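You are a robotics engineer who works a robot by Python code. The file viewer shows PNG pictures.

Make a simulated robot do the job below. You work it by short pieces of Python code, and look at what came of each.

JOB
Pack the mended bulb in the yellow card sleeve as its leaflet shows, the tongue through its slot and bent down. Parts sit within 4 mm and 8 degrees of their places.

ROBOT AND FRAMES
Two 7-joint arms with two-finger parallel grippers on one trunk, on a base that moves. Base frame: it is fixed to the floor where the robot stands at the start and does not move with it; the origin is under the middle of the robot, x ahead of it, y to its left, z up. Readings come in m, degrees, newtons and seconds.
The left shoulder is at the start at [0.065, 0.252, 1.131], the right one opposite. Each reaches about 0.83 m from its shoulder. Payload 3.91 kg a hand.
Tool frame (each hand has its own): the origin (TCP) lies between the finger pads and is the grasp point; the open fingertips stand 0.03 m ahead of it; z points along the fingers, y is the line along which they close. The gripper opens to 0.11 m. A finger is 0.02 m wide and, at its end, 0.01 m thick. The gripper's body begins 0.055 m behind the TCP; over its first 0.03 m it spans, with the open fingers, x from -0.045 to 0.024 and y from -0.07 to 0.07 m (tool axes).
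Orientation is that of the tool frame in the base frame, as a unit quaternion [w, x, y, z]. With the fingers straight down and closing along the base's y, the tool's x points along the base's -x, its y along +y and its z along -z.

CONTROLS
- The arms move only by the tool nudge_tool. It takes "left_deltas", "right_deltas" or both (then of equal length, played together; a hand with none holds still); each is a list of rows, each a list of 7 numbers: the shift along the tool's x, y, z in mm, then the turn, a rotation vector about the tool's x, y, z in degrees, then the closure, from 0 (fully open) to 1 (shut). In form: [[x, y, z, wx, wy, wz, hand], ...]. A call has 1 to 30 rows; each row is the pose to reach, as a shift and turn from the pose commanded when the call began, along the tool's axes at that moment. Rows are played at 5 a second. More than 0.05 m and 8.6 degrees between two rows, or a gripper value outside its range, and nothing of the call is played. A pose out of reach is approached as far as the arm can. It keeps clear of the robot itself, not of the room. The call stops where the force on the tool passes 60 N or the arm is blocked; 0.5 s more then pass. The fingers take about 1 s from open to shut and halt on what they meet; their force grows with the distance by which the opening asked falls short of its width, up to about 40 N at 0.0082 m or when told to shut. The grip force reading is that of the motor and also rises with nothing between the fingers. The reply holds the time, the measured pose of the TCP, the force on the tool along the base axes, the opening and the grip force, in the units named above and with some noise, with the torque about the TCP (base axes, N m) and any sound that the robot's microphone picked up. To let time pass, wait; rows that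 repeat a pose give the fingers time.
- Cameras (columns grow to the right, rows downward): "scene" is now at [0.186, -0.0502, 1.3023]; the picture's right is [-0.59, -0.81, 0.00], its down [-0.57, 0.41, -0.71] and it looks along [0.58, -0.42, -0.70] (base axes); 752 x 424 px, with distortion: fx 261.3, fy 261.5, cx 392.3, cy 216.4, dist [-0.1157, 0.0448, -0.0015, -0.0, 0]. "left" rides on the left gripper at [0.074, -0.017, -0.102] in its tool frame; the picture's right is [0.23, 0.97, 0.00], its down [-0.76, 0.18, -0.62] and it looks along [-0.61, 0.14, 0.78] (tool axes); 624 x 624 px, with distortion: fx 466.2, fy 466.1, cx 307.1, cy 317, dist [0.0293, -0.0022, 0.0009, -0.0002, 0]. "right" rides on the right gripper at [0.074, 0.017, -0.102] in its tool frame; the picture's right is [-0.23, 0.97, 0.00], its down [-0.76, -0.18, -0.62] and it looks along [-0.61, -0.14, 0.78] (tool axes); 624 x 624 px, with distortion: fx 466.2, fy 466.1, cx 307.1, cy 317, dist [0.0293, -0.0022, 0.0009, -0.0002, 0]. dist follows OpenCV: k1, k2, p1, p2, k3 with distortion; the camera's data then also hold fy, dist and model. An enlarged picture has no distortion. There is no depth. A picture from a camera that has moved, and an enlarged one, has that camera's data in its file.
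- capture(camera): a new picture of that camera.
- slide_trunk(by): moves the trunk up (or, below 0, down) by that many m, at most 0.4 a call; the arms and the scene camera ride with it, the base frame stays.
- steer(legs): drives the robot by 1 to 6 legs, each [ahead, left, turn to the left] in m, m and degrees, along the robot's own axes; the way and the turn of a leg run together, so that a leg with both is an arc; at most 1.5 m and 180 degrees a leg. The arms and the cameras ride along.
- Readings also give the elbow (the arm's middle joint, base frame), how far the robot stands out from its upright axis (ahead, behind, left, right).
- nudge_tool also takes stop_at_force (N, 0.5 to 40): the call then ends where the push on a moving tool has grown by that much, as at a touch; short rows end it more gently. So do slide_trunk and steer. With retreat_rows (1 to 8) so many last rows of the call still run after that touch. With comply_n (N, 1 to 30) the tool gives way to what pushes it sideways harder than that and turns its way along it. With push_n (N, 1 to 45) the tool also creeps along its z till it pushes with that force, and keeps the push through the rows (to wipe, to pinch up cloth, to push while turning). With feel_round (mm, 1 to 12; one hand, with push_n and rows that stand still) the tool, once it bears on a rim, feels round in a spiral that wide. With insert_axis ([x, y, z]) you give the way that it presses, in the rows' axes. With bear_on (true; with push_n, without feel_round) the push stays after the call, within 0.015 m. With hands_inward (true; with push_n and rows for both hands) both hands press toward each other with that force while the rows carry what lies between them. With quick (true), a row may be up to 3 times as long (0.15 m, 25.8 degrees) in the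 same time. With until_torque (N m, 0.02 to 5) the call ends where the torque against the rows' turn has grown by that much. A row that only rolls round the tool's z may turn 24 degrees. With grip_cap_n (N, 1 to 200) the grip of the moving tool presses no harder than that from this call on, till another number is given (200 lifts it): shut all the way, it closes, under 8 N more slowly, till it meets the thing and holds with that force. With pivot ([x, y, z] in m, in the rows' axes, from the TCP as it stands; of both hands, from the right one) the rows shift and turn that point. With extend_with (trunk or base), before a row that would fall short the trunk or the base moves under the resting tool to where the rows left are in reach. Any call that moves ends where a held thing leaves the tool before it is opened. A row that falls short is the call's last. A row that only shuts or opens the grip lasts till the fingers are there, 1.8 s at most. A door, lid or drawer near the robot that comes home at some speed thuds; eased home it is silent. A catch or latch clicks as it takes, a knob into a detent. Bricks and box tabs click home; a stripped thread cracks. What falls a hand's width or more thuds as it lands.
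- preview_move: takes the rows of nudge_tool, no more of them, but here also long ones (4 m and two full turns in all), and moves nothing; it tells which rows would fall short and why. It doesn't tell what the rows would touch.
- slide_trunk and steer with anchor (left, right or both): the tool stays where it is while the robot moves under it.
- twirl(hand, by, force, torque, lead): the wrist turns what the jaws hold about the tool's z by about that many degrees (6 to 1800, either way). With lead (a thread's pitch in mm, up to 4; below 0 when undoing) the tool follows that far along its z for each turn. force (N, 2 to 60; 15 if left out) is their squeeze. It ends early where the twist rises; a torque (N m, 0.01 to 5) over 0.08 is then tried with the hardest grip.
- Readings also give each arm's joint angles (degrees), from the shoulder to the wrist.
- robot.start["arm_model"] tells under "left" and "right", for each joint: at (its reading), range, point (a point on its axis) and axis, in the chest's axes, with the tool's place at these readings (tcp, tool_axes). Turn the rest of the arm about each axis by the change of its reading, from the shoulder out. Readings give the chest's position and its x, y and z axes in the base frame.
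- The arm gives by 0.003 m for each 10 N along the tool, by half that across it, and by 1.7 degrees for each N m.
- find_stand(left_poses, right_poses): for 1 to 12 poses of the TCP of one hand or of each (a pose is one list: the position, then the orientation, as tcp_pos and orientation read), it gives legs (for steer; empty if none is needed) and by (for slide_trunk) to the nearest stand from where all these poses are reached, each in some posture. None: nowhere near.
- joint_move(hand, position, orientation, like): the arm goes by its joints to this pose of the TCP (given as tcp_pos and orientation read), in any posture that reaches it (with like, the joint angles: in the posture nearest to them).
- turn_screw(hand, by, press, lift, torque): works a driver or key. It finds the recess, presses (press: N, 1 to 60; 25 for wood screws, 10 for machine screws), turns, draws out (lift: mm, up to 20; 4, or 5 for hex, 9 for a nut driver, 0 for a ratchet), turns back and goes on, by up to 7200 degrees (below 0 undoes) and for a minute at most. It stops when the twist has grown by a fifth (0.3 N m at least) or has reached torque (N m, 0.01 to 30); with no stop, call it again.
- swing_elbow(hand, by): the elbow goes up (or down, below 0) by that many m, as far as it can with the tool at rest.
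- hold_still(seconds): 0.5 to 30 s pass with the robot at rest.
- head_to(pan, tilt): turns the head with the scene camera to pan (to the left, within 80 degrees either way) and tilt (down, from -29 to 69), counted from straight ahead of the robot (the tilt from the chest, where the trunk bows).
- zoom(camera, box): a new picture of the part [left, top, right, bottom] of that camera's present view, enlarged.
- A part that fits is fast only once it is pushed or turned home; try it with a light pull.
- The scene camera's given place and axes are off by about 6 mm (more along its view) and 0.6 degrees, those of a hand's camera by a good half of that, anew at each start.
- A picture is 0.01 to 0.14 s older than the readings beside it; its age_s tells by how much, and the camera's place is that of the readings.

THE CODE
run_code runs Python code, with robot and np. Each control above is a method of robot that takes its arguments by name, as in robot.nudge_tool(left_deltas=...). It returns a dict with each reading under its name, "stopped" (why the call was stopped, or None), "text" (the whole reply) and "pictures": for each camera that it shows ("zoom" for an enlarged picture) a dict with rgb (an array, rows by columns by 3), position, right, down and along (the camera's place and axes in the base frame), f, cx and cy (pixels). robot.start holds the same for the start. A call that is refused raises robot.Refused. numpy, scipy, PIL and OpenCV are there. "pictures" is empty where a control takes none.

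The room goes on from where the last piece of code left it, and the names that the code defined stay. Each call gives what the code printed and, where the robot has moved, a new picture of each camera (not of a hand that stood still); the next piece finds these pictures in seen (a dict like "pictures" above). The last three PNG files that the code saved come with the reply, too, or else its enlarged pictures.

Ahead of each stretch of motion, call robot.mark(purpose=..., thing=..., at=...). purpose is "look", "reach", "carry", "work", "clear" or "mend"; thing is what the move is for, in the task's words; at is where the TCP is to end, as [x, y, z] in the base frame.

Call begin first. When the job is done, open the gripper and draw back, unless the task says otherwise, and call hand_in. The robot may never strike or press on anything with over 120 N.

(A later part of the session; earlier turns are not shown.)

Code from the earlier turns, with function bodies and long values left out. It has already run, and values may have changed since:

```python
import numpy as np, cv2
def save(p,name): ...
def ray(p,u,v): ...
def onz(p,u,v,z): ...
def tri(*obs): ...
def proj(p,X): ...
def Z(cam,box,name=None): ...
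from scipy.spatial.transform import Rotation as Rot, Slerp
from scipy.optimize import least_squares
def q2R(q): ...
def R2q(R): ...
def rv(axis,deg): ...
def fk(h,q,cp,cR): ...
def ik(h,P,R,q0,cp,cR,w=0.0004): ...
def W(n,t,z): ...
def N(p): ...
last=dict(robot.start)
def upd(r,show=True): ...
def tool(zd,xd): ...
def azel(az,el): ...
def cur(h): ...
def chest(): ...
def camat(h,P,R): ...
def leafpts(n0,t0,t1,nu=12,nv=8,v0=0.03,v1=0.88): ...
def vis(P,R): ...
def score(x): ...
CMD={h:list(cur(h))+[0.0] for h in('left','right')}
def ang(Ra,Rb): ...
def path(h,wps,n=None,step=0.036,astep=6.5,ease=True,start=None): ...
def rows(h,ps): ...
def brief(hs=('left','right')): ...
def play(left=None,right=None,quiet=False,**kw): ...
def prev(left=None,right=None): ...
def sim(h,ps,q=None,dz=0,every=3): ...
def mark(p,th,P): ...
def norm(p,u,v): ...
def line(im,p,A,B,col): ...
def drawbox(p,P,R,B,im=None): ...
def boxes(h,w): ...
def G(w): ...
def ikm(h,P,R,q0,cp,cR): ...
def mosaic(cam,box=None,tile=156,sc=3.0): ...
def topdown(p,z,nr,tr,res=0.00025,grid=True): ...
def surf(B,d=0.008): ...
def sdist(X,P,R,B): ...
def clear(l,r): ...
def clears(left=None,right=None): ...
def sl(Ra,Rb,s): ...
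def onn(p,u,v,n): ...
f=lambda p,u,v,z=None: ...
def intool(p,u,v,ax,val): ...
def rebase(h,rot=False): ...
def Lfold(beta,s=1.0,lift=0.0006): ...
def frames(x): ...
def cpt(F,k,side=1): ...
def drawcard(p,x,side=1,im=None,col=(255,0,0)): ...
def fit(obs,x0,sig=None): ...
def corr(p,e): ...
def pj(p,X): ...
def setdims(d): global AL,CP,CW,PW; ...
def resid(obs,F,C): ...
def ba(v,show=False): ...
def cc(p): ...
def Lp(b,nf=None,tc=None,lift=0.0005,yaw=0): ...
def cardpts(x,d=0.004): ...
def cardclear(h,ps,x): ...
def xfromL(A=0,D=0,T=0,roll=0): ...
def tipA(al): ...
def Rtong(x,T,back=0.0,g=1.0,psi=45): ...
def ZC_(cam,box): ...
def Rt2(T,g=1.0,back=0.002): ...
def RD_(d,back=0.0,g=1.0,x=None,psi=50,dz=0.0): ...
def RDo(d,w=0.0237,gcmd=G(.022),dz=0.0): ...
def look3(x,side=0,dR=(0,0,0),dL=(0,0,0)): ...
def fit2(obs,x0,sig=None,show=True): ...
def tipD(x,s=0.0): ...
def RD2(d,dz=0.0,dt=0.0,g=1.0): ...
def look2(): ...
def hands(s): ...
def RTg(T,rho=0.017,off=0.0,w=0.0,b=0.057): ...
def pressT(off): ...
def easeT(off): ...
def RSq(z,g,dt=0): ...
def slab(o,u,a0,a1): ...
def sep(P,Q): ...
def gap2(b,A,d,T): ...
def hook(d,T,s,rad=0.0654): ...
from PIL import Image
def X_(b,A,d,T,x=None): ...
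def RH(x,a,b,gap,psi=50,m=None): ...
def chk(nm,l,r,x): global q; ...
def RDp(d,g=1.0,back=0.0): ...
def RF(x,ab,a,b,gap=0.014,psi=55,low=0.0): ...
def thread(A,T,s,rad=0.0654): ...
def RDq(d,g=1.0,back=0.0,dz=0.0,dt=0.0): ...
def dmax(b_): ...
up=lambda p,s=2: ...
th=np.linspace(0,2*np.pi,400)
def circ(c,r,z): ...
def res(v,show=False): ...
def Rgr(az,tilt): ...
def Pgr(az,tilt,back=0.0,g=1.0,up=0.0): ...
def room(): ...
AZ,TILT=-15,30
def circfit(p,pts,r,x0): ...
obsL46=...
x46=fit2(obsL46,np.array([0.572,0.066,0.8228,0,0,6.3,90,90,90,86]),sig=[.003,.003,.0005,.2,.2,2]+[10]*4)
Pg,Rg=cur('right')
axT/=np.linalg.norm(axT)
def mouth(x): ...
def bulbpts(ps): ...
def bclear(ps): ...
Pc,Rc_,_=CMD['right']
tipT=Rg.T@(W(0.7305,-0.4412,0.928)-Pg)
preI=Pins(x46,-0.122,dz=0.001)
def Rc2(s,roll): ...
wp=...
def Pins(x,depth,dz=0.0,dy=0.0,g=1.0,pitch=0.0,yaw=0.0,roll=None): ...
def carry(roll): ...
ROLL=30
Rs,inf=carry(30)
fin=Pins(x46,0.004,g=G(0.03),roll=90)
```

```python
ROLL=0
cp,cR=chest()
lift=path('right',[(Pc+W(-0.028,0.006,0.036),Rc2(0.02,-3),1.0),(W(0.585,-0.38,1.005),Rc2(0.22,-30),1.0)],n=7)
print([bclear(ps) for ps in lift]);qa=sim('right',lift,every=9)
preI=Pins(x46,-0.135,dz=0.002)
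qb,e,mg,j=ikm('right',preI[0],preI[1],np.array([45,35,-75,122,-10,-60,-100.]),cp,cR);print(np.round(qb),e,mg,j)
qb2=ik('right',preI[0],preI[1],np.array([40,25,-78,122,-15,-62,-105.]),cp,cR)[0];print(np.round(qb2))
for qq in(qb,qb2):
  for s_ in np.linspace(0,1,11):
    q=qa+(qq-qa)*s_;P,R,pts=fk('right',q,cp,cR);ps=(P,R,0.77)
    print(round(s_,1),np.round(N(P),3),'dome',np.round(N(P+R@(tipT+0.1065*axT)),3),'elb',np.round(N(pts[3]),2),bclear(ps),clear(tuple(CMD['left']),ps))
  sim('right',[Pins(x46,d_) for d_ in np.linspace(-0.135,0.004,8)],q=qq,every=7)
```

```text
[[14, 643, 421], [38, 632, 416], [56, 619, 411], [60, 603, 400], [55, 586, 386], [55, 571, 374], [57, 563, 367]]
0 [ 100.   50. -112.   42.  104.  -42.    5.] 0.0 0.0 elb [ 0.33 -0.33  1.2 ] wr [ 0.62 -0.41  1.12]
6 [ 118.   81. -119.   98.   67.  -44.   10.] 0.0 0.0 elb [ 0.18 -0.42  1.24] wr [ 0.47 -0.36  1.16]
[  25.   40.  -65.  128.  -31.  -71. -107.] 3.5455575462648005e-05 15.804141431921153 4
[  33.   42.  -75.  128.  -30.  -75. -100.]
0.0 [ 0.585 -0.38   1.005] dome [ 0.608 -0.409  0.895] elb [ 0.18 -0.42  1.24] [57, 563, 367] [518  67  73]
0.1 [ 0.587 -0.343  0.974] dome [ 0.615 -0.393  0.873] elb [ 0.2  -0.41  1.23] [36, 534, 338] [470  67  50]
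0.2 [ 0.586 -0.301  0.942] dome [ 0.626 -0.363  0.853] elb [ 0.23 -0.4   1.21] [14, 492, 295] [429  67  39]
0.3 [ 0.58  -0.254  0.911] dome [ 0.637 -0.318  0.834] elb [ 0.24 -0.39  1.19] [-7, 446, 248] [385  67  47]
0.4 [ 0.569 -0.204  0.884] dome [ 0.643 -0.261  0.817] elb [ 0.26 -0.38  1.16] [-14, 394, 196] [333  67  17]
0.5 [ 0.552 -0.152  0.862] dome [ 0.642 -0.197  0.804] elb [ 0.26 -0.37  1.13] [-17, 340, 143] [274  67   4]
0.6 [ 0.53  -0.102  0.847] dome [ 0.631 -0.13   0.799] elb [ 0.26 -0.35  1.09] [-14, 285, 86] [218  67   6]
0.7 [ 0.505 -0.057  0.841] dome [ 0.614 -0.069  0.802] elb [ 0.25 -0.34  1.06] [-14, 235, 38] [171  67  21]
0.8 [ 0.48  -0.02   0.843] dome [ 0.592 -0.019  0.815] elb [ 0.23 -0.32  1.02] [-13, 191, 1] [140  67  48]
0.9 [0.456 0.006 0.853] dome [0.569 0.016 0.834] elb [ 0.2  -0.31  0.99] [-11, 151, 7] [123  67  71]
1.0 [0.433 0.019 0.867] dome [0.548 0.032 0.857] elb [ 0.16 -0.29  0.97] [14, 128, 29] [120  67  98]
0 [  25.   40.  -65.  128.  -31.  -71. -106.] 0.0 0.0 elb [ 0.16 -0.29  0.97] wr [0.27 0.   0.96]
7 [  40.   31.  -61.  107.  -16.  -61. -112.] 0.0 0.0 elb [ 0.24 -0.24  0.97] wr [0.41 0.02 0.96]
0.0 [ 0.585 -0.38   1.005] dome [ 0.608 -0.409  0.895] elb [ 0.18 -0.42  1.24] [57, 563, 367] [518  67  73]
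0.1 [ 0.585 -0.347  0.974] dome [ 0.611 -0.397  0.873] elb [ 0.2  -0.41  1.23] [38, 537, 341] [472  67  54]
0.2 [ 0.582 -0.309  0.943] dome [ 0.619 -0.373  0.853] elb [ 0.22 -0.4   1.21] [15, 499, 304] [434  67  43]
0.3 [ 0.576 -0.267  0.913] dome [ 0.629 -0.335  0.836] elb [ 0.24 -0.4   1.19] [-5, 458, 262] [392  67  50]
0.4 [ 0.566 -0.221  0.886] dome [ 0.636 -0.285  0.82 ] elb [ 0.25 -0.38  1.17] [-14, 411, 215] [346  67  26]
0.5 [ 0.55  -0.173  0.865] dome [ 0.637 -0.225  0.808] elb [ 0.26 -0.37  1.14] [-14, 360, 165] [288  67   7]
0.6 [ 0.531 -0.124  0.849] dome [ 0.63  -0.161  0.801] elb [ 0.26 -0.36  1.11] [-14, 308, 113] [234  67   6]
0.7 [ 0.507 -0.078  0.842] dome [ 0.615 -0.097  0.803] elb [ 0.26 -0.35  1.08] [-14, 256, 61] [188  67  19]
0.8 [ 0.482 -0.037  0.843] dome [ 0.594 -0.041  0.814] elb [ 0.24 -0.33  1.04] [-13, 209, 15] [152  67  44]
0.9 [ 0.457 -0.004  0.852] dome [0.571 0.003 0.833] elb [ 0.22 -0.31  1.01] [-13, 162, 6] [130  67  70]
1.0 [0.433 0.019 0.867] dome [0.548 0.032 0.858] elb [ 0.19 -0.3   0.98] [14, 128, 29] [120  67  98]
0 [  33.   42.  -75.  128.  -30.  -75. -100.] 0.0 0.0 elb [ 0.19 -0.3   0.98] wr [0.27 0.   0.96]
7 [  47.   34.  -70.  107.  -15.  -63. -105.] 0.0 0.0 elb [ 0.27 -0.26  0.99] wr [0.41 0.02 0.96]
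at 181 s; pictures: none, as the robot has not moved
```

```python
qc=np.array(last['right_joint angles'],float);P_,R_,pts=fk('right',qc,cp,cR);ez=pts[3][2]
Rs,inf=carry(0);print(inf)
q=qc.copy()
for de in(0.02,0.04,0.05,0.06,0.07,0.08):
    def f(v):
        p,r_,pt=fk('right',v,cp,cR);return np.r_[(p-P_)*100,Rot.from_matrix(r_@R_.T).as_rotvec()*20,(pt[3][2]-ez+de)*10]
    q=least_squares(f,q).x;print('lower',de,np.round(q),round(fk('right',q,cp,cR)[2][3][2]-ez,3))
    sim('right',Rs+[Pins(x46,d_) for d_ in np.linspace(-0.1,0.004,5)],q=q,every=25)
```

```text
(np.float64(6.375852019864827), np.float64(60.03490780526638), np.float64(-180.04573898402447))
lower 0.02 [ 88.  45. -81.  29.  87. -49.  -1.] -0.02
0 [ 89.  52. -82.  43.  83. -50.   7.] 0.0 0.0 elb [ 0.32 -0.34  1.17] wr [ 0.62 -0.41  1.12]
25 [  74.   38. -118.  126.  -19.  -87.  -70.] 0.0 0.0 elb [ 0.33 -0.28  1.08] wr [0.28 0.   0.96]
30 [  81.   33. -113.  107.   -8.  -69.  -72.] 0.0 0.0 elb [ 0.36 -0.25  1.11] wr [0.41 0.02 0.96]
lower 0.04 [ 81.  42. -53.  29.  65. -55.  -3.] -0.04
0 [ 77.  49. -53.  43.  64. -58.   4.] 0.0 0.0 elb [ 0.32 -0.33  1.14] wr [ 0.62 -0.41  1.12]
25 [ 54.  43. -96. 126. -24. -81. -86.] 0.0 0.0 elb [ 0.27 -0.3   1.03] wr [0.28 0.   0.96]
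30 [ 64.  36. -91. 107. -12. -67. -89.] 0.0 0.0 elb [ 0.32 -0.27  1.05] wr [0.41 0.02 0.96]
lower 0.05 [ 78.  40. -38.  29.  53. -58.  -5.] -0.05
0 [ 73.  46. -38.  43.  54. -62.   1.] 0.0 0.0 elb [ 0.32 -0.32  1.12] wr [ 0.62 -0.41  1.12]
25 [ 43.  43. -83. 126. -26. -77. -94.] 0.0 0.0 elb [ 0.23 -0.3   1.  ] wr [0.28 0.   0.96]
30 [ 54.  36. -79. 107. -14. -65. -98.] 0.0 0.0 elb [ 0.29 -0.26  1.01] wr [0.41 0.02 0.96]
lower 0.06 [ 75.  37. -21.  29.  40. -61.  -8.] -0.06
0 [ 69.  41. -20.  43.  41. -67.  -4.] 0.0 0.0 elb [ 0.33 -0.3   1.11] wr [ 0.62 -0.41  1.12]
25 [  28.   40.  -66.  126.  -29.  -71. -106.] 0.0 0.0 elb [ 0.18 -0.29  0.97] wr [0.28 0.   0.96]
30 [  42.   32.  -63.  107.  -16.  -62. -110.] 0.0 0.0 elb [ 0.25 -0.25  0.97] wr [0.41 0.02 0.96]
lower 0.07 [ 75.  28.  15.  29.   9. -65. -18.] -0.07
0 [ 68.  28.  16.  43.  10. -73. -18.] 0.0 0.0 elb [ 0.35 -0.25  1.08] wr [ 0.62 -0.41  1.12]
25 [  12.   31.  -47.  126.  -30.  -63. -122.] 0.0 0.0 elb [ 0.11 -0.25  0.93] wr [0.28 0.   0.96]
30 [  29.   24.  -45.  107.  -17.  -58. -127.] 0.0 0.0 elb [ 0.2  -0.21  0.93] wr [0.41 0.02 0.96]
lower 0.08 [ 74.  28.  15.  30.   9. -65. -18.] -0.071
0 [ 68.  28.  16.  43.  10. -73. -18.] 0.0 0.0 elb [ 0.35 -0.25  1.08] wr [ 0.62 -0.41  1.12]
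25 [  11.   31.  -47.  126.  -30.  -63. -122.] 0.0 0.0 elb [ 0.11 -0.25  0.93] wr [0.28 0.   0.96]
30 [  29.   24.  -45.  107.  -17.  -58. -127.] 0.0 0.0 elb [ 0.2  -0.21  0.93] wr [0.41 0.02 0.96]
at 181 s; pictures: none, as the robot has not moved
```

```python
mark('carry','mended bulb',Pins(x46,0.004)[0])
r=play(right=path('right',[(Pc+W(-0.012,0.003,0.025),Rc_,1.0)],n=3))
qc=np.array(last['right_joint angles'],float);P_,R_,pts=fk('right',qc,cp,cR);ez=pts[3][2]
def f(v):
    p,r_,pt=fk('right',v,cp,cR);return np.r_[(p-P_)*100,Rot.from_matrix(r_@R_.T).as_rotvec()*20,(v[2]+32)*0.01]
q=least_squares(f,qc).x;by=fk('right',q,cp,cR)[2][3][2]-ez;print(np.round(q),by)
if last['right_width']>0.022:
    r=upd(robot.swing_elbow(hand='right',by=float(round(by,3))),False);print(r['stopped'],r['clock']);brief(['right'])
    rebase('right',rot=True)
    pI=Pins(x46,-0.121,dz=0.001)
    wp=[(W(0.675,-0.425,0.985),Rc2(0.04,-6),1.0),(W(0.575,-0.375,1.0),Rc2(0.25,-38),1.0),(W(0.485,-0.20,0.96),Rc2(0.62,-105),1.0),(pI[0]+W(-0.008,-0.028,0.02),Rc2(0.95,-169),1.0),pI]
    Rs=path('right',wp,n=27,astep=7.5,step=0.04)
    clears(None,Rs);print([bclear(ps) for ps in Rs]);prev(None,Rs+[Pins(x46,-0.06),Pins(x46,0.004)])
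    print(max(ang(a_[1],b_[1]) for a_,b_ in zip(Rs,Rs[1:])))
```

```text
t 181.8 stopped: None ["right joints allow a turn about the tool's z of: [170.0, -180.0]"] trunk [-0.485, 0.03]
right P [ 0.7092 -0.435   0.9625] err [ 1.6  0.9 -0.3] 0.5 z [ 0.481 -0.129 -0.867] x [-0.84   0.216 -0.498] F [-0.2  0.7  0.8] M [-0.02  0.   -0.01] w 0.0248 25.8 q [101.7, 50.6, -112.4, 42.5, 103.4, -43.1, 7.1] elb [ 0.336 -0.334  1.21 ]
[ 73.  44. -32.  43.  49. -65.   1.] -0.08809304919797123
None 184.5
right P [ 0.7094 -0.4351  0.9627] err [ 1.8  0.8 -0.1] 0.5 z [ 0.479 -0.131 -0.868] x [-0.84   0.218 -0.497] F [ 0.9 -0.2 -0.7] M [-0.03 -0.   -0.04] w 0.0248 26.6 q [73.5, 45.2, -36.1, 42.5, 52.1, -63.8, 1.5] elb [ 0.322 -0.318  1.125]
hand-hand [565, 564, 555, 544, 532, 514, 497, 480, 464, 449, 435, 422, 402, 382, 363, 342, 317, 294, 272, 244, 219, 195, 174, 157, 140, 122, 112]
L-room [67, 67, 67, 67, 67, 67, 67, 67, 67, 67, 67, 67, 67, 67, 67, 67, 67, 67, 67, 67, 67, 67, 67, 67, 67, 67, 67]
R-room [56, 66, 76, 78, 77, 79, 84, 89, 94, 102, 110, 118, 126, 126, 124, 123, 122, 122, 122, 122, 121, 119, 115, 109, 100, 91, 86]
[[35, 632, 415], [51, 617, 408], [60, 602, 399], [58, 589, 389], [59, 577, 380], [60, 564, 369], [60, 551, 358], [58, 537, 346], [57, 520, 333], [57, 501, 316], [57, 481, 299], [57, 460, 280], [57, 439, 262], [56, 416, 242], [55, 393, 220], [55, 369, 198], [53, 346, 177], [54, 322, 156], [54, 298, 136], [52, 274, 114], [49, 251, 90], [45, 226, 64], [39, 200, 42], [31, 177, 27], [20, 155, 22], [10, 139, 18], [4, 131, 16]]
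right hand would fall short: row 25, 26, 27, 28, 29 (row 25: the arm would meet the robot's body; short by 0.001 m and 20.0 degrees; another posture of the arm reaches the last pose; with extend_with the robot looks for a place from which the rows are in reach)
7.762555879106663
at 184 s; pictures: scene, right, left
```

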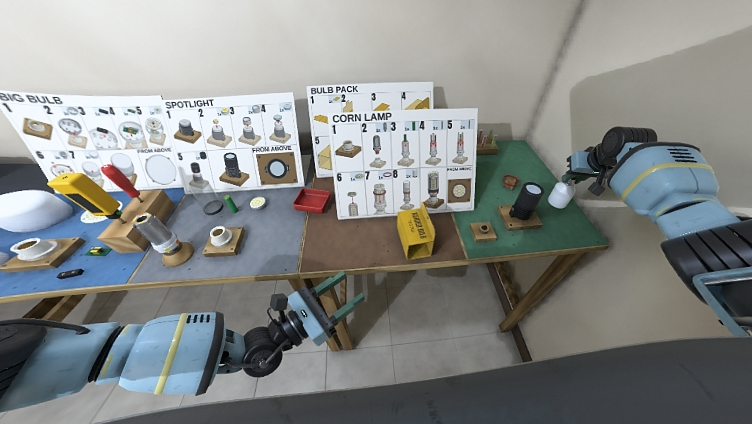

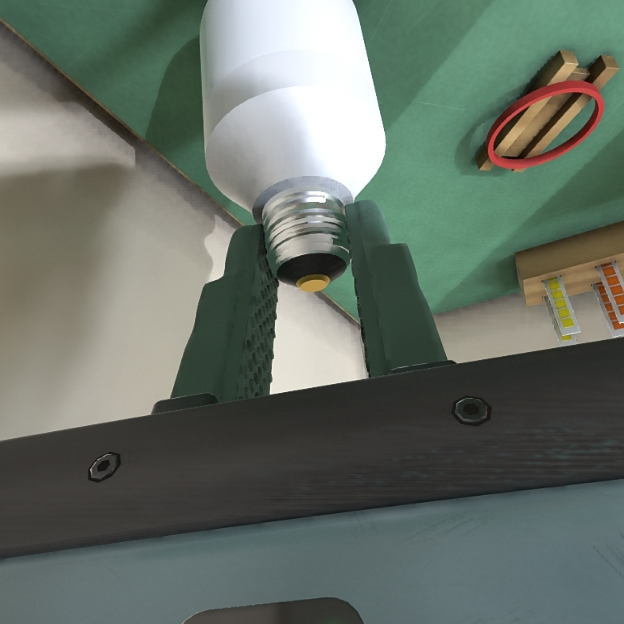

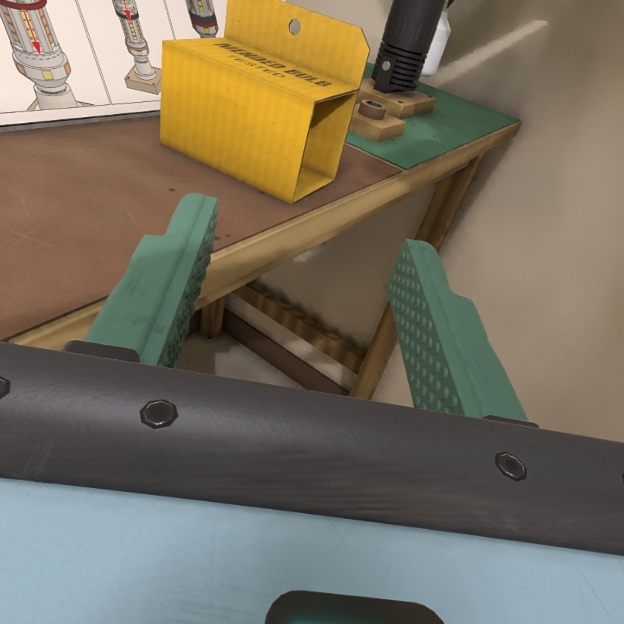

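```python
def pv(ps):
    t_=robot.preview_move(right_deltas=rows('right',ps))['text'];return t_[:135]
def carry(roll,depth=-0.121,n=26):
    pI=Pins(x46,depth,dz=0.001,roll=roll);z=N(pI[1][:,2]);az=np.degrees(np.arctan2(z[1],z[0]));tl=90+np.degrees(np.arcsin(z[2]))
    M=Rgr(az,tl).T@pI[1];ro=np.degrees(np.arctan2(M[1,0],M[0,0]));ro=ro-360 if ro>0 else ro
    f=lambda s,u:Rgr(AZ+(az-AZ)*s,TILT+(tl-TILT)*s)@rv([0,0,1],ro*u)
    wp=[(W(0.675,-0.425,0.985),f(0.04,0.033),1.0),(W(0.575,-0.375,0.995),f(0.25,0.21),1.0),(W(0.485,-0.20,0.955),f(0.62,0.58),1.0),(pI[0]+W(-0.005,-0.028,0.018),f(0.95,0.94),1.0),pI]
    return path('right',wp,n=n,astep=7.5,step=0.04)
for roll,depth in((0,0.004),(0,-0.04),(0,-0.07),(0,-0.09),(0,-0.105),(15,-0.121),(25,-0.121),(35,-0.121),(45,-0.121)):
    ps=carry(roll,depth);print(roll,depth,np.round(N(ps[-1][0]-0.19*ps[-1][1][:,2]),3),pv(ps))
print({k:v for k,v in last.items() if 'stands' in k})
```

```text
0 0.004 [0.408 0.016 0.961] right hand would fall short: row 24, 25, 26 (row 24: the arm would meet the robot's body; short by 0.001 m and 19.0 degrees; another po
0 -0.04 [0.364 0.011 0.961] right hand would fall short: row 24, 25, 26 (row 24: the arm would meet the robot's body; short by 0.001 m and 20.0 degrees; another po
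0 -0.07 [0.334 0.008 0.961] right hand would fall short: row 24, 25, 26 (row 24: the arm would meet the robot's body; short by 0.001 m and 23.0 degrees; another po
0 -0.09 [0.314 0.006 0.961] right hand would fall short: row 24, 25, 26 (row 24: the arm would meet the robot's body; short by 0.001 m and 20.0 degrees; another po
0 -0.105 [0.299 0.004 0.961] right hand would fall short: row 24, 25, 26 (row 24: the arm would meet the robot's body; short by 0.001 m and 20.0 degrees; another po
15 -0.121 [ 0.286 -0.025  0.957] right hand would fall short: row 25, 26 (row 25: the arm would meet the robot's body; short by 0.001 m and 14.0 degrees; another postur
25 -0.121 [ 0.288 -0.042  0.951] every row is in reach
35 -0.121 [ 0.29  -0.057  0.942] every row is in reach
45 -0.121 [ 0.292 -0.071  0.931] every row is in reach
{'stands out': [0.663, 0.28, 0.533, 0.652]}
at 184 s; pictures: scene
```

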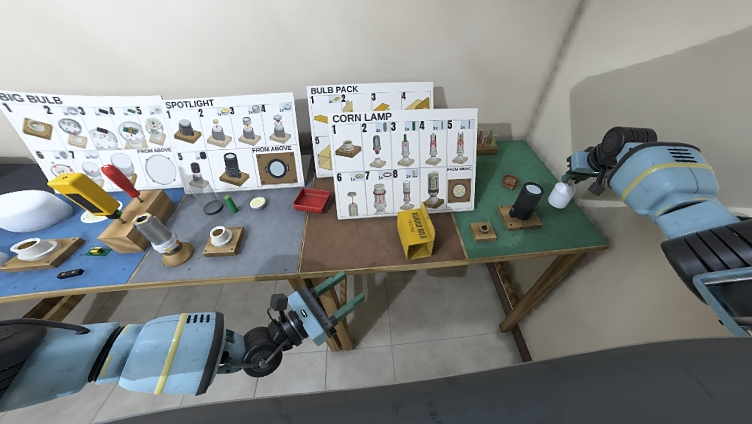

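```python
def rows(h,ps):
    P0,R0,_=CMD[h];o=[];pr=np.zeros(3)
    for P,R,g in ps:
        v=np.degrees(Rot.from_matrix(R0.T@R).as_rotvec());a_=np.linalg.norm(v)
        if a_>120 and v@pr<0: v=v*(1-360/a_)
        pr=v;o.append([float(u) for u in np.r_[R0.T@(P-P0)*1000,v,np.clip(g,0,1)]])
    return o
Rs=carry(0,-0.124,n=27)
print(pv(Rs+[Pins(x46,-0.06),Pins(x46,0.004)]));print([bclear(ps) for ps in Rs]);clears(None,Rs)
rw=np.array(rows('right',Rs));print(np.round(np.linalg.norm(np.diff(rw[:,3:6],axis=0),axis=1),1),max(ang(a_[1],b_[1]) for a_,b_ in zip(Rs,Rs[1:])))
```

```text
every row is in reach
[[35, 632, 415], [51, 617, 408], [60, 602, 399], [58, 589, 389], [59, 576, 379], [58, 563, 369], [55, 550, 358], [52, 536, 346], [51, 518, 331], [50, 499, 314], [50, 478, 297], [50, 458, 278], [50, 436, 259], [50, 414, 240], [50, 391, 219], [50, 367, 196], [50, 344, 175], [50, 321, 155], [49, 297, 135], [47, 274, 114], [45, 251, 90], [41, 227, 64], [35, 202, 42], [28, 178, 26], [19, 156, 23], [10, 139, 20], [6, 130, 19]]
hand-hand [565, 564, 555, 543, 531, 513, 495, 478, 461, 446, 432, 419, 399, 379, 360, 339, 315, 292, 270, 243, 217, 194, 174, 157, 141, 123, 114]
L-room [67, 67, 67, 67, 67, 67, 67, 67, 67, 67, 67, 67, 67, 67, 67, 67, 67, 67, 67, 67, 67, 67, 67, 67, 67, 67, 67]
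R-room [56, 66, 76, 77, 76, 77, 82, 87, 93, 101, 110, 118, 122, 120, 119, 118, 118, 118, 118, 117, 117, 115, 112, 107, 100, 93, 89]
[5.8 7.8 7.8 7.8 7.8 7.7 7.8 7.8 7.8 7.8 7.8 7.8 7.8 7.8 7.8 7.9 7.9 7.9
 7.9 7.9 7.9 8.  8.  8.  7.1 3.8] 7.764512958793081
at 184 s; pictures: scene
```

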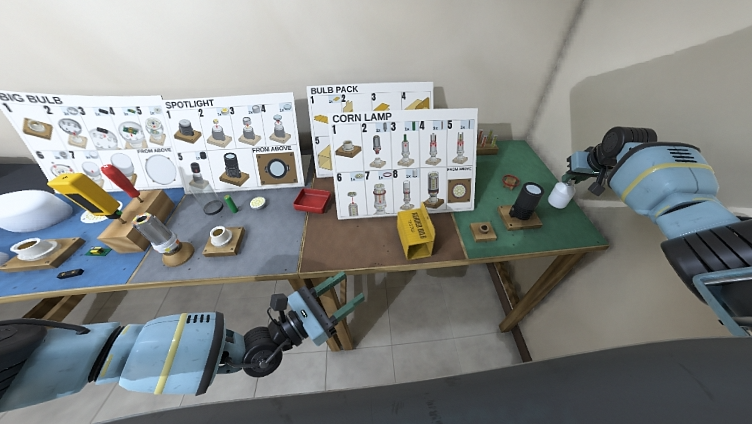

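```python
mark('carry','mended bulb',Pins(x46,0.004)[0])
r=play(right=Rs)
a=cc(mosaic('right',[130,0,470,320],tile=115,sc=3.2));mR47=a;save(a,'a.png')
c=ZC_('scene',[375,205,475,300]);s47=c;Image.fromarray(up(c)).save('c.png')
b=cc(mosaic('left',[270,60,580,260],tile=104,sc=4.5));mL47=b;save(b,'b.png')
```

```text
t 190.3 stopped: None ["right joints allow a turn about the tool's z of: [210.0, -130.0]"] trunk [-0.485, 0.03]
right P [0.4438 0.0192 0.865 ] err [-0.2 -0.8 -1.1] 0.5 z [ 0.863  0.101 -0.494] x [0.491 0.053 0.869] F [ 0.8  0.5 -1.4] M [0.03 0.04 0.  ] w 0.0248 26.3 q [38.4, 42.7, -79.0, 126.6, -28.3, -75.3, -96.6] elb [ 0.212 -0.298  0.991]
at 190 s; pictures: scene, right, left, a.png, c.png, b.png
```

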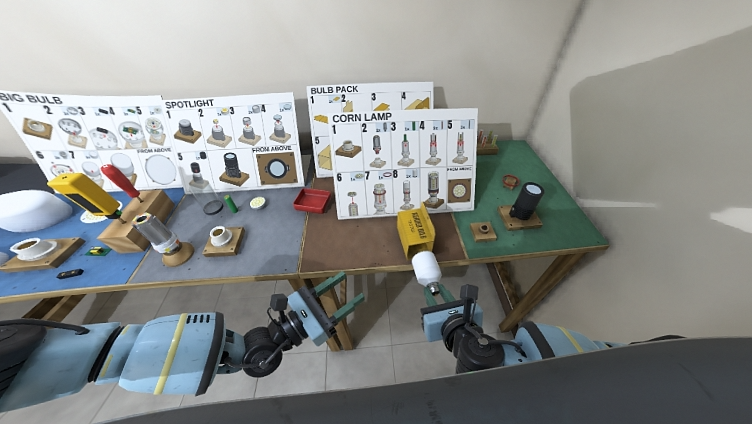

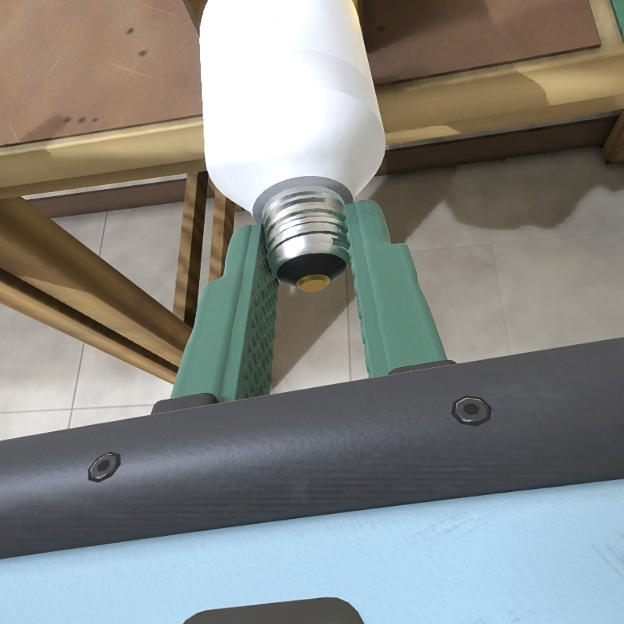

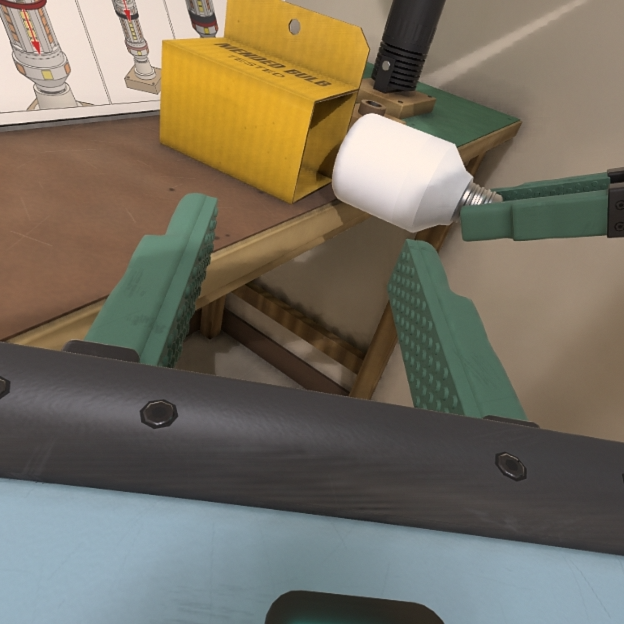

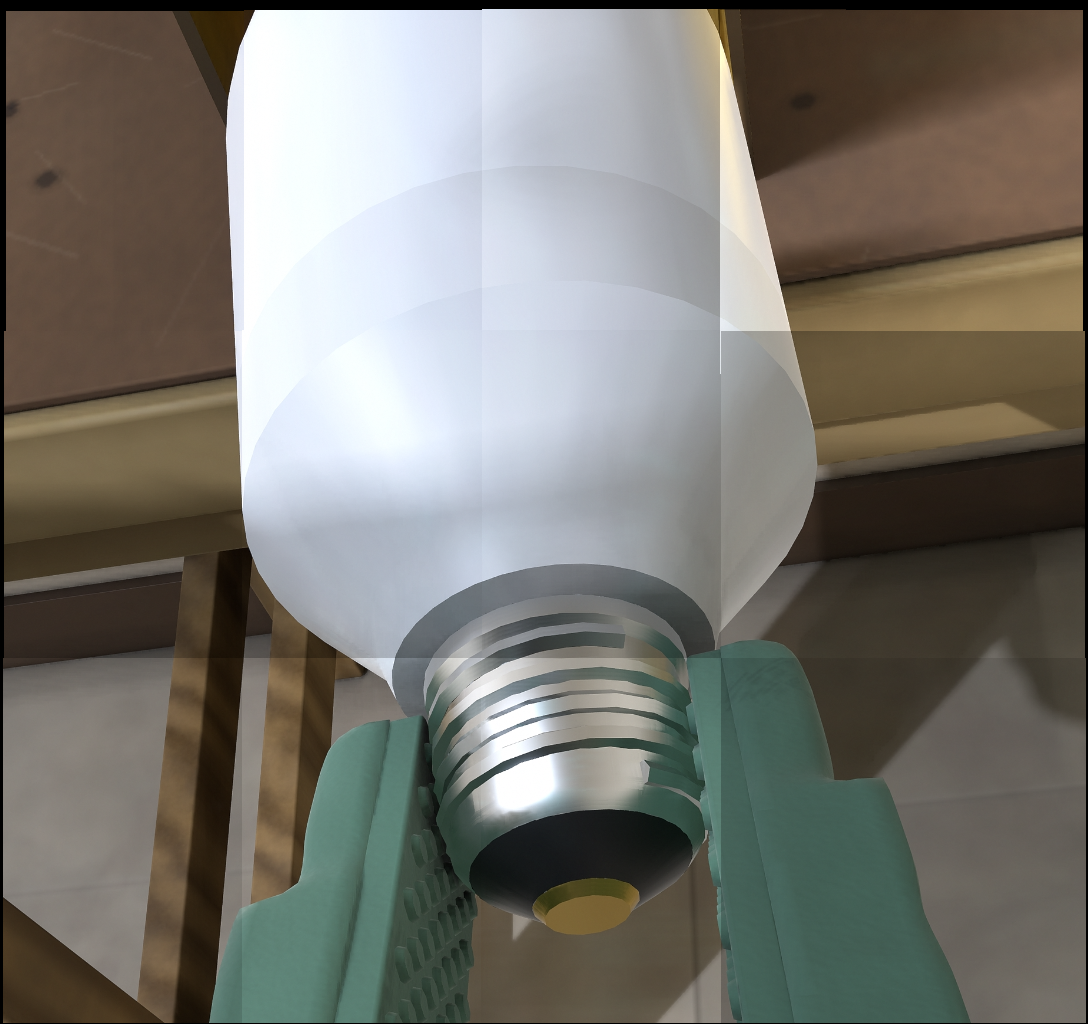

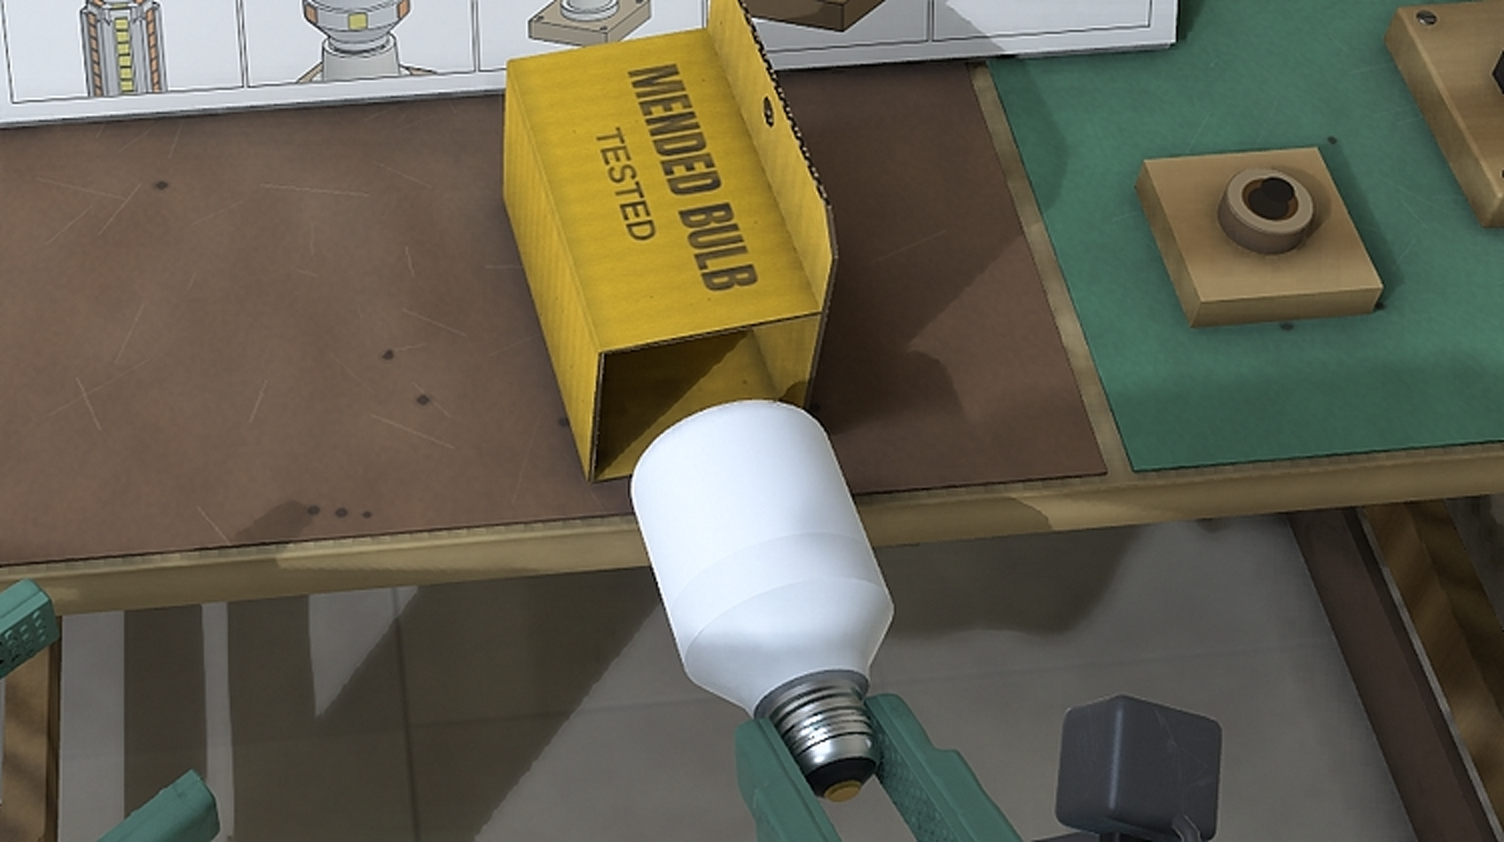

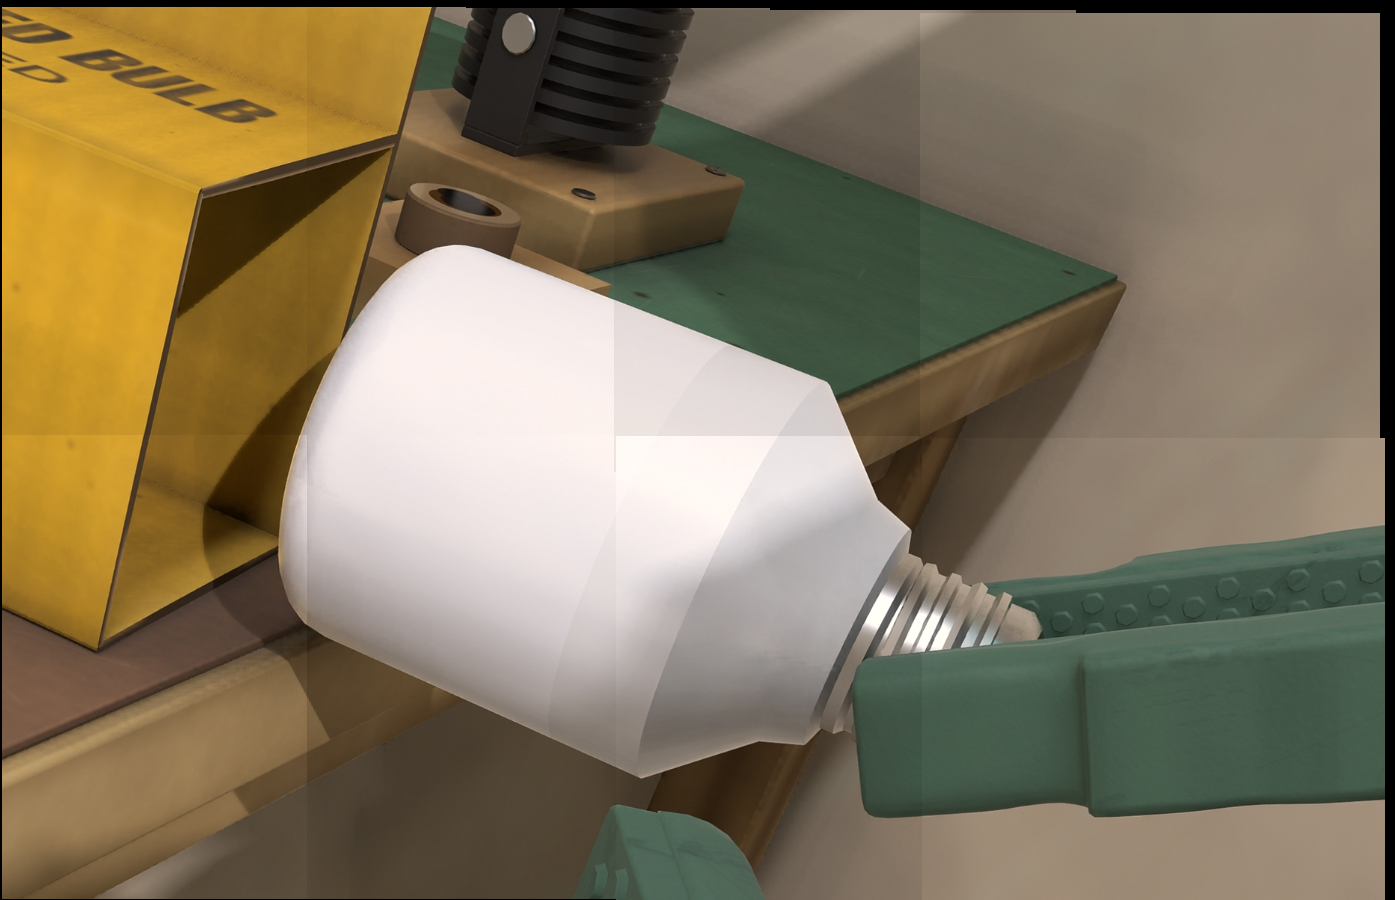

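```python
def ring(c,ax,r):
    e1=np.cross(ax,[0,0,1.]);e1/=np.linalg.norm(e1);e2=np.cross(ax,e1);return c+r*(np.outer(np.cos(th),e1)+np.outer(np.sin(th),e2))
def pdist(C,u):
    A_=C[:-1];B_=C[1:];d=B_-A_;t_=np.clip(((u-A_)*d).sum(1)/np.maximum((d*d).sum(1),1e-12),0,1);D_=np.linalg.norm(A_+t_[:,None]*d-u,axis=1).min()
    return D_*(1 if cv2.pointPolygonTest(C.astype(np.float32),(float(u[0]),float(u[1])),False)>=0 else -1)
def jfit(views,x0,b0,sb):
    """views: (pic,scale,weight,card obs,bulb obs); bulb: depth,y,z (of point 80 mm along),yaw,pitch,R,L,s1,rho,sn,rn"""
    sx=np.array([.003,.003,.0004,.15,.15,2,.7,.7,.7,5]);x0=np.array(x0);b0=np.array(b0);sb=np.array(sb)
    def f(v):
        x=x0+v[:10]*sx;b_=b0+v[10:21]*sb;F=frames(x);c,Rc=mouth(x)
        ax=Rc@azel(b_[3],b_[4]);tip=c+Rc@[b_[0]+0.08,b_[1],b_[2]]-0.08*ax;R_,L_,s1,rho,sn,rn=b_[5:];o=[]
        for i,(p,sc,w,co,bo) in enumerate(views):
            p=corr(p,v[21+6*i:27+6*i]*[1.5,1.5,1.5,.25,.25,.25]);P2=lambda X:(pj(p,X)+.5)*sc-.5
            for k,uv,s_ in co:
                if isinstance(k,str): o+=list(w*(P2(cpt(F,k,s_))-uv))
                else:
                    a_,b2=P2(cpt(F,k[0],s_)),P2(cpt(F,k[1],s_));d=(b2-a_)/np.linalg.norm(b2-a_);o.append(w*(d[0]*(uv[1]-a_[1])-d[1]*(uv[0]-a_[0])))
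            if 'tip' in bo: o+=list(w*(P2(tip)-bo['tip']))
            for k,s_,r_ in(('sh',s1,R_),('nk',sn,rn),('bk',0.0042,0.0105)):
                if k in bo: C=P2(ring(tip+s_*ax,ax,r_));o+=[w*pdist(C,np.array(u)) for u in bo[k]]
            if 'sil' in bo:
                pts=[ring(tip+s1*ax,ax,R_)]+[ring(tip+(L_-rho+rho*np.cos(a_))*ax,ax,R_-rho+rho*np.sin(a_)) for a_ in np.linspace(0,np.pi/2,8)]
                Q=P2(np.vstack(pts));ix=cv2.convexHull(Q.astype(np.float32),returnPoints=False)[:,0];Hh=Q[np.r_[ix,ix[0]]];o+=[w*pdist(Hh,np.array(u)) for u in bo['sil']]
        return np.r_[o,v]
    s=least_squares(f,np.zeros(21+6*len(views)),diff_step=None,jac='2-point',max_nfev=25)
    x=x0+s.x[:10]*sx;b_=b0+s.x[10:21]*sb
    print('sleeve',np.round(x[:3],4),np.round(x[3:],1));print('bulb depth,y,z',np.round(b_[:3]*1000,1),'yaw,pitch',np.round(b_[3:5],1),'R,L,s1,rho,sn,rn',np.round(b_[5:]*1000,1),'rms',np.round(np.sqrt(np.mean(s.fun**2)),2),'max',np.round(abs(s.fun).max(),1))
    return x,b_
coL=[(k,(u-585,v-270),s_) for _,k,(u,v),s_ in obsL46]
views=[(mL47,1,0.7,coL,dict(sil=[(500,253),(600,294),(720,341),(820,380),(340,644),(450,692),(560,741),(635,775),(279,545),(300,445),(360,315),(430,252),(290,600)],sh=[(829,383),(770,443),(715,530),(670,640),(641,777)],nk=[(911,530),(850,612),(806,740)])),
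(s47,2,0.7,[('c1f',(600,352),0),('c2f',(592,482),0),('af',(820,311),-1),('c1b',(507,61),-1),('c2b',(503,197),-1),('ab',(707,28),-1)],dict(tip=(843,792),sil=[(631,490),(650,560),(675,640),(840,470),(865,535),(890,598),(660,438),(750,401),(800,408)],sh=[(685,650),(730,602),(810,579),(870,588)])),
(mR47,1,0.5,[(('c1f','c2f'),(173,12),-1),(('c1f','c2f'),(225,125),-1),(('c3f','fr'),(724,10),1),(('c3f','fr'),(741,10),-1)],dict(tip=(586,915),sil=[(227,140),(235,340),(242,490),(735,90),(775,265),(810,415)],sh=[(260,440),(320,365),(450,296),(570,280),(700,313),(790,385),(817,465)]))]
x47,b47=jfit(views,x46,[-0.124,0,0,0,0,0.0297,0.1065,0.045,0.007,0.026,0.016],[.005,.005,.005,2,2,.001,.003,.002,.002,.002,.001])
P,R=cur('right');c,Rc=mouth(x46);print('by kinematics',np.round(Rc.T@(P+R@(tipT+0.08*axT)-c)*1000-[80,0,0],1),np.round(np.degrees(Rc.T@R@axT),1))
```

```text
sleeve [0.5716 0.0668 0.8228] [-0.1  0.1  6.4 89.4 89.3 90.4 86. ]
bulb depth,y,z [-124.5    0.1    1.1] yaw,pitch [-0.3  0.1] R,L,s1,rho,sn,rn [ 29.2 105.8  45.4   8.   26.9  17.2] rms 0.74 max 3.4
by kinematics [-124.2   -0.5    0.5] [57.3  0.2  0.3]
at 190 s; pictures: none, as the robot has not moved
```

```python
ds=[-0.121,-0.114,-0.105,-0.095,-0.083,-0.070,-0.057,-0.044,-0.032,-0.022,-0.016]
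Rs=[Pins(x46,d_,dz=(0.0 if i==0 else -0.0008),dy=-0.0004) for i,d_ in enumerate(ds)]
mark('carry','mended bulb into the yellow card sleeve',Pins(x46,0.004)[0])
r=play(right=Rs)
a=cc(mosaic('right',[120,0,480,330],tile=120,sc=3.2));mR48=a;save(a,'a.png')
c=ZC_('scene',[385,200,465,275]);s48=c;Image.fromarray(up(c)).save('c.png')
b=cc(mosaic('left',[140,0,400,220],tile=104,sc=4.5));mL48=b;save(b,'b.png')
```

```text
t 193.0 stopped: None ["right joints allow a turn about the tool's z of: [180.0, -130.0]"] trunk [-0.485, 0.03]
right P [0.5518 0.0333 0.8662] err [0.5 1.6 2.1] 0.4 z [ 0.863  0.1   -0.496] x [0.493 0.051 0.868] F [ 0.3 -0.8 -0.5] M [-0.04  0.06 -0.04] w 0.0244 26.7 q [49.0, 36.4, -75.1, 110.8, -16.4, -65.7, -99.4] elb [ 0.267 -0.269  1.002]
at 193 s; pictures: scene, right, a.png, c.png, b.png
```

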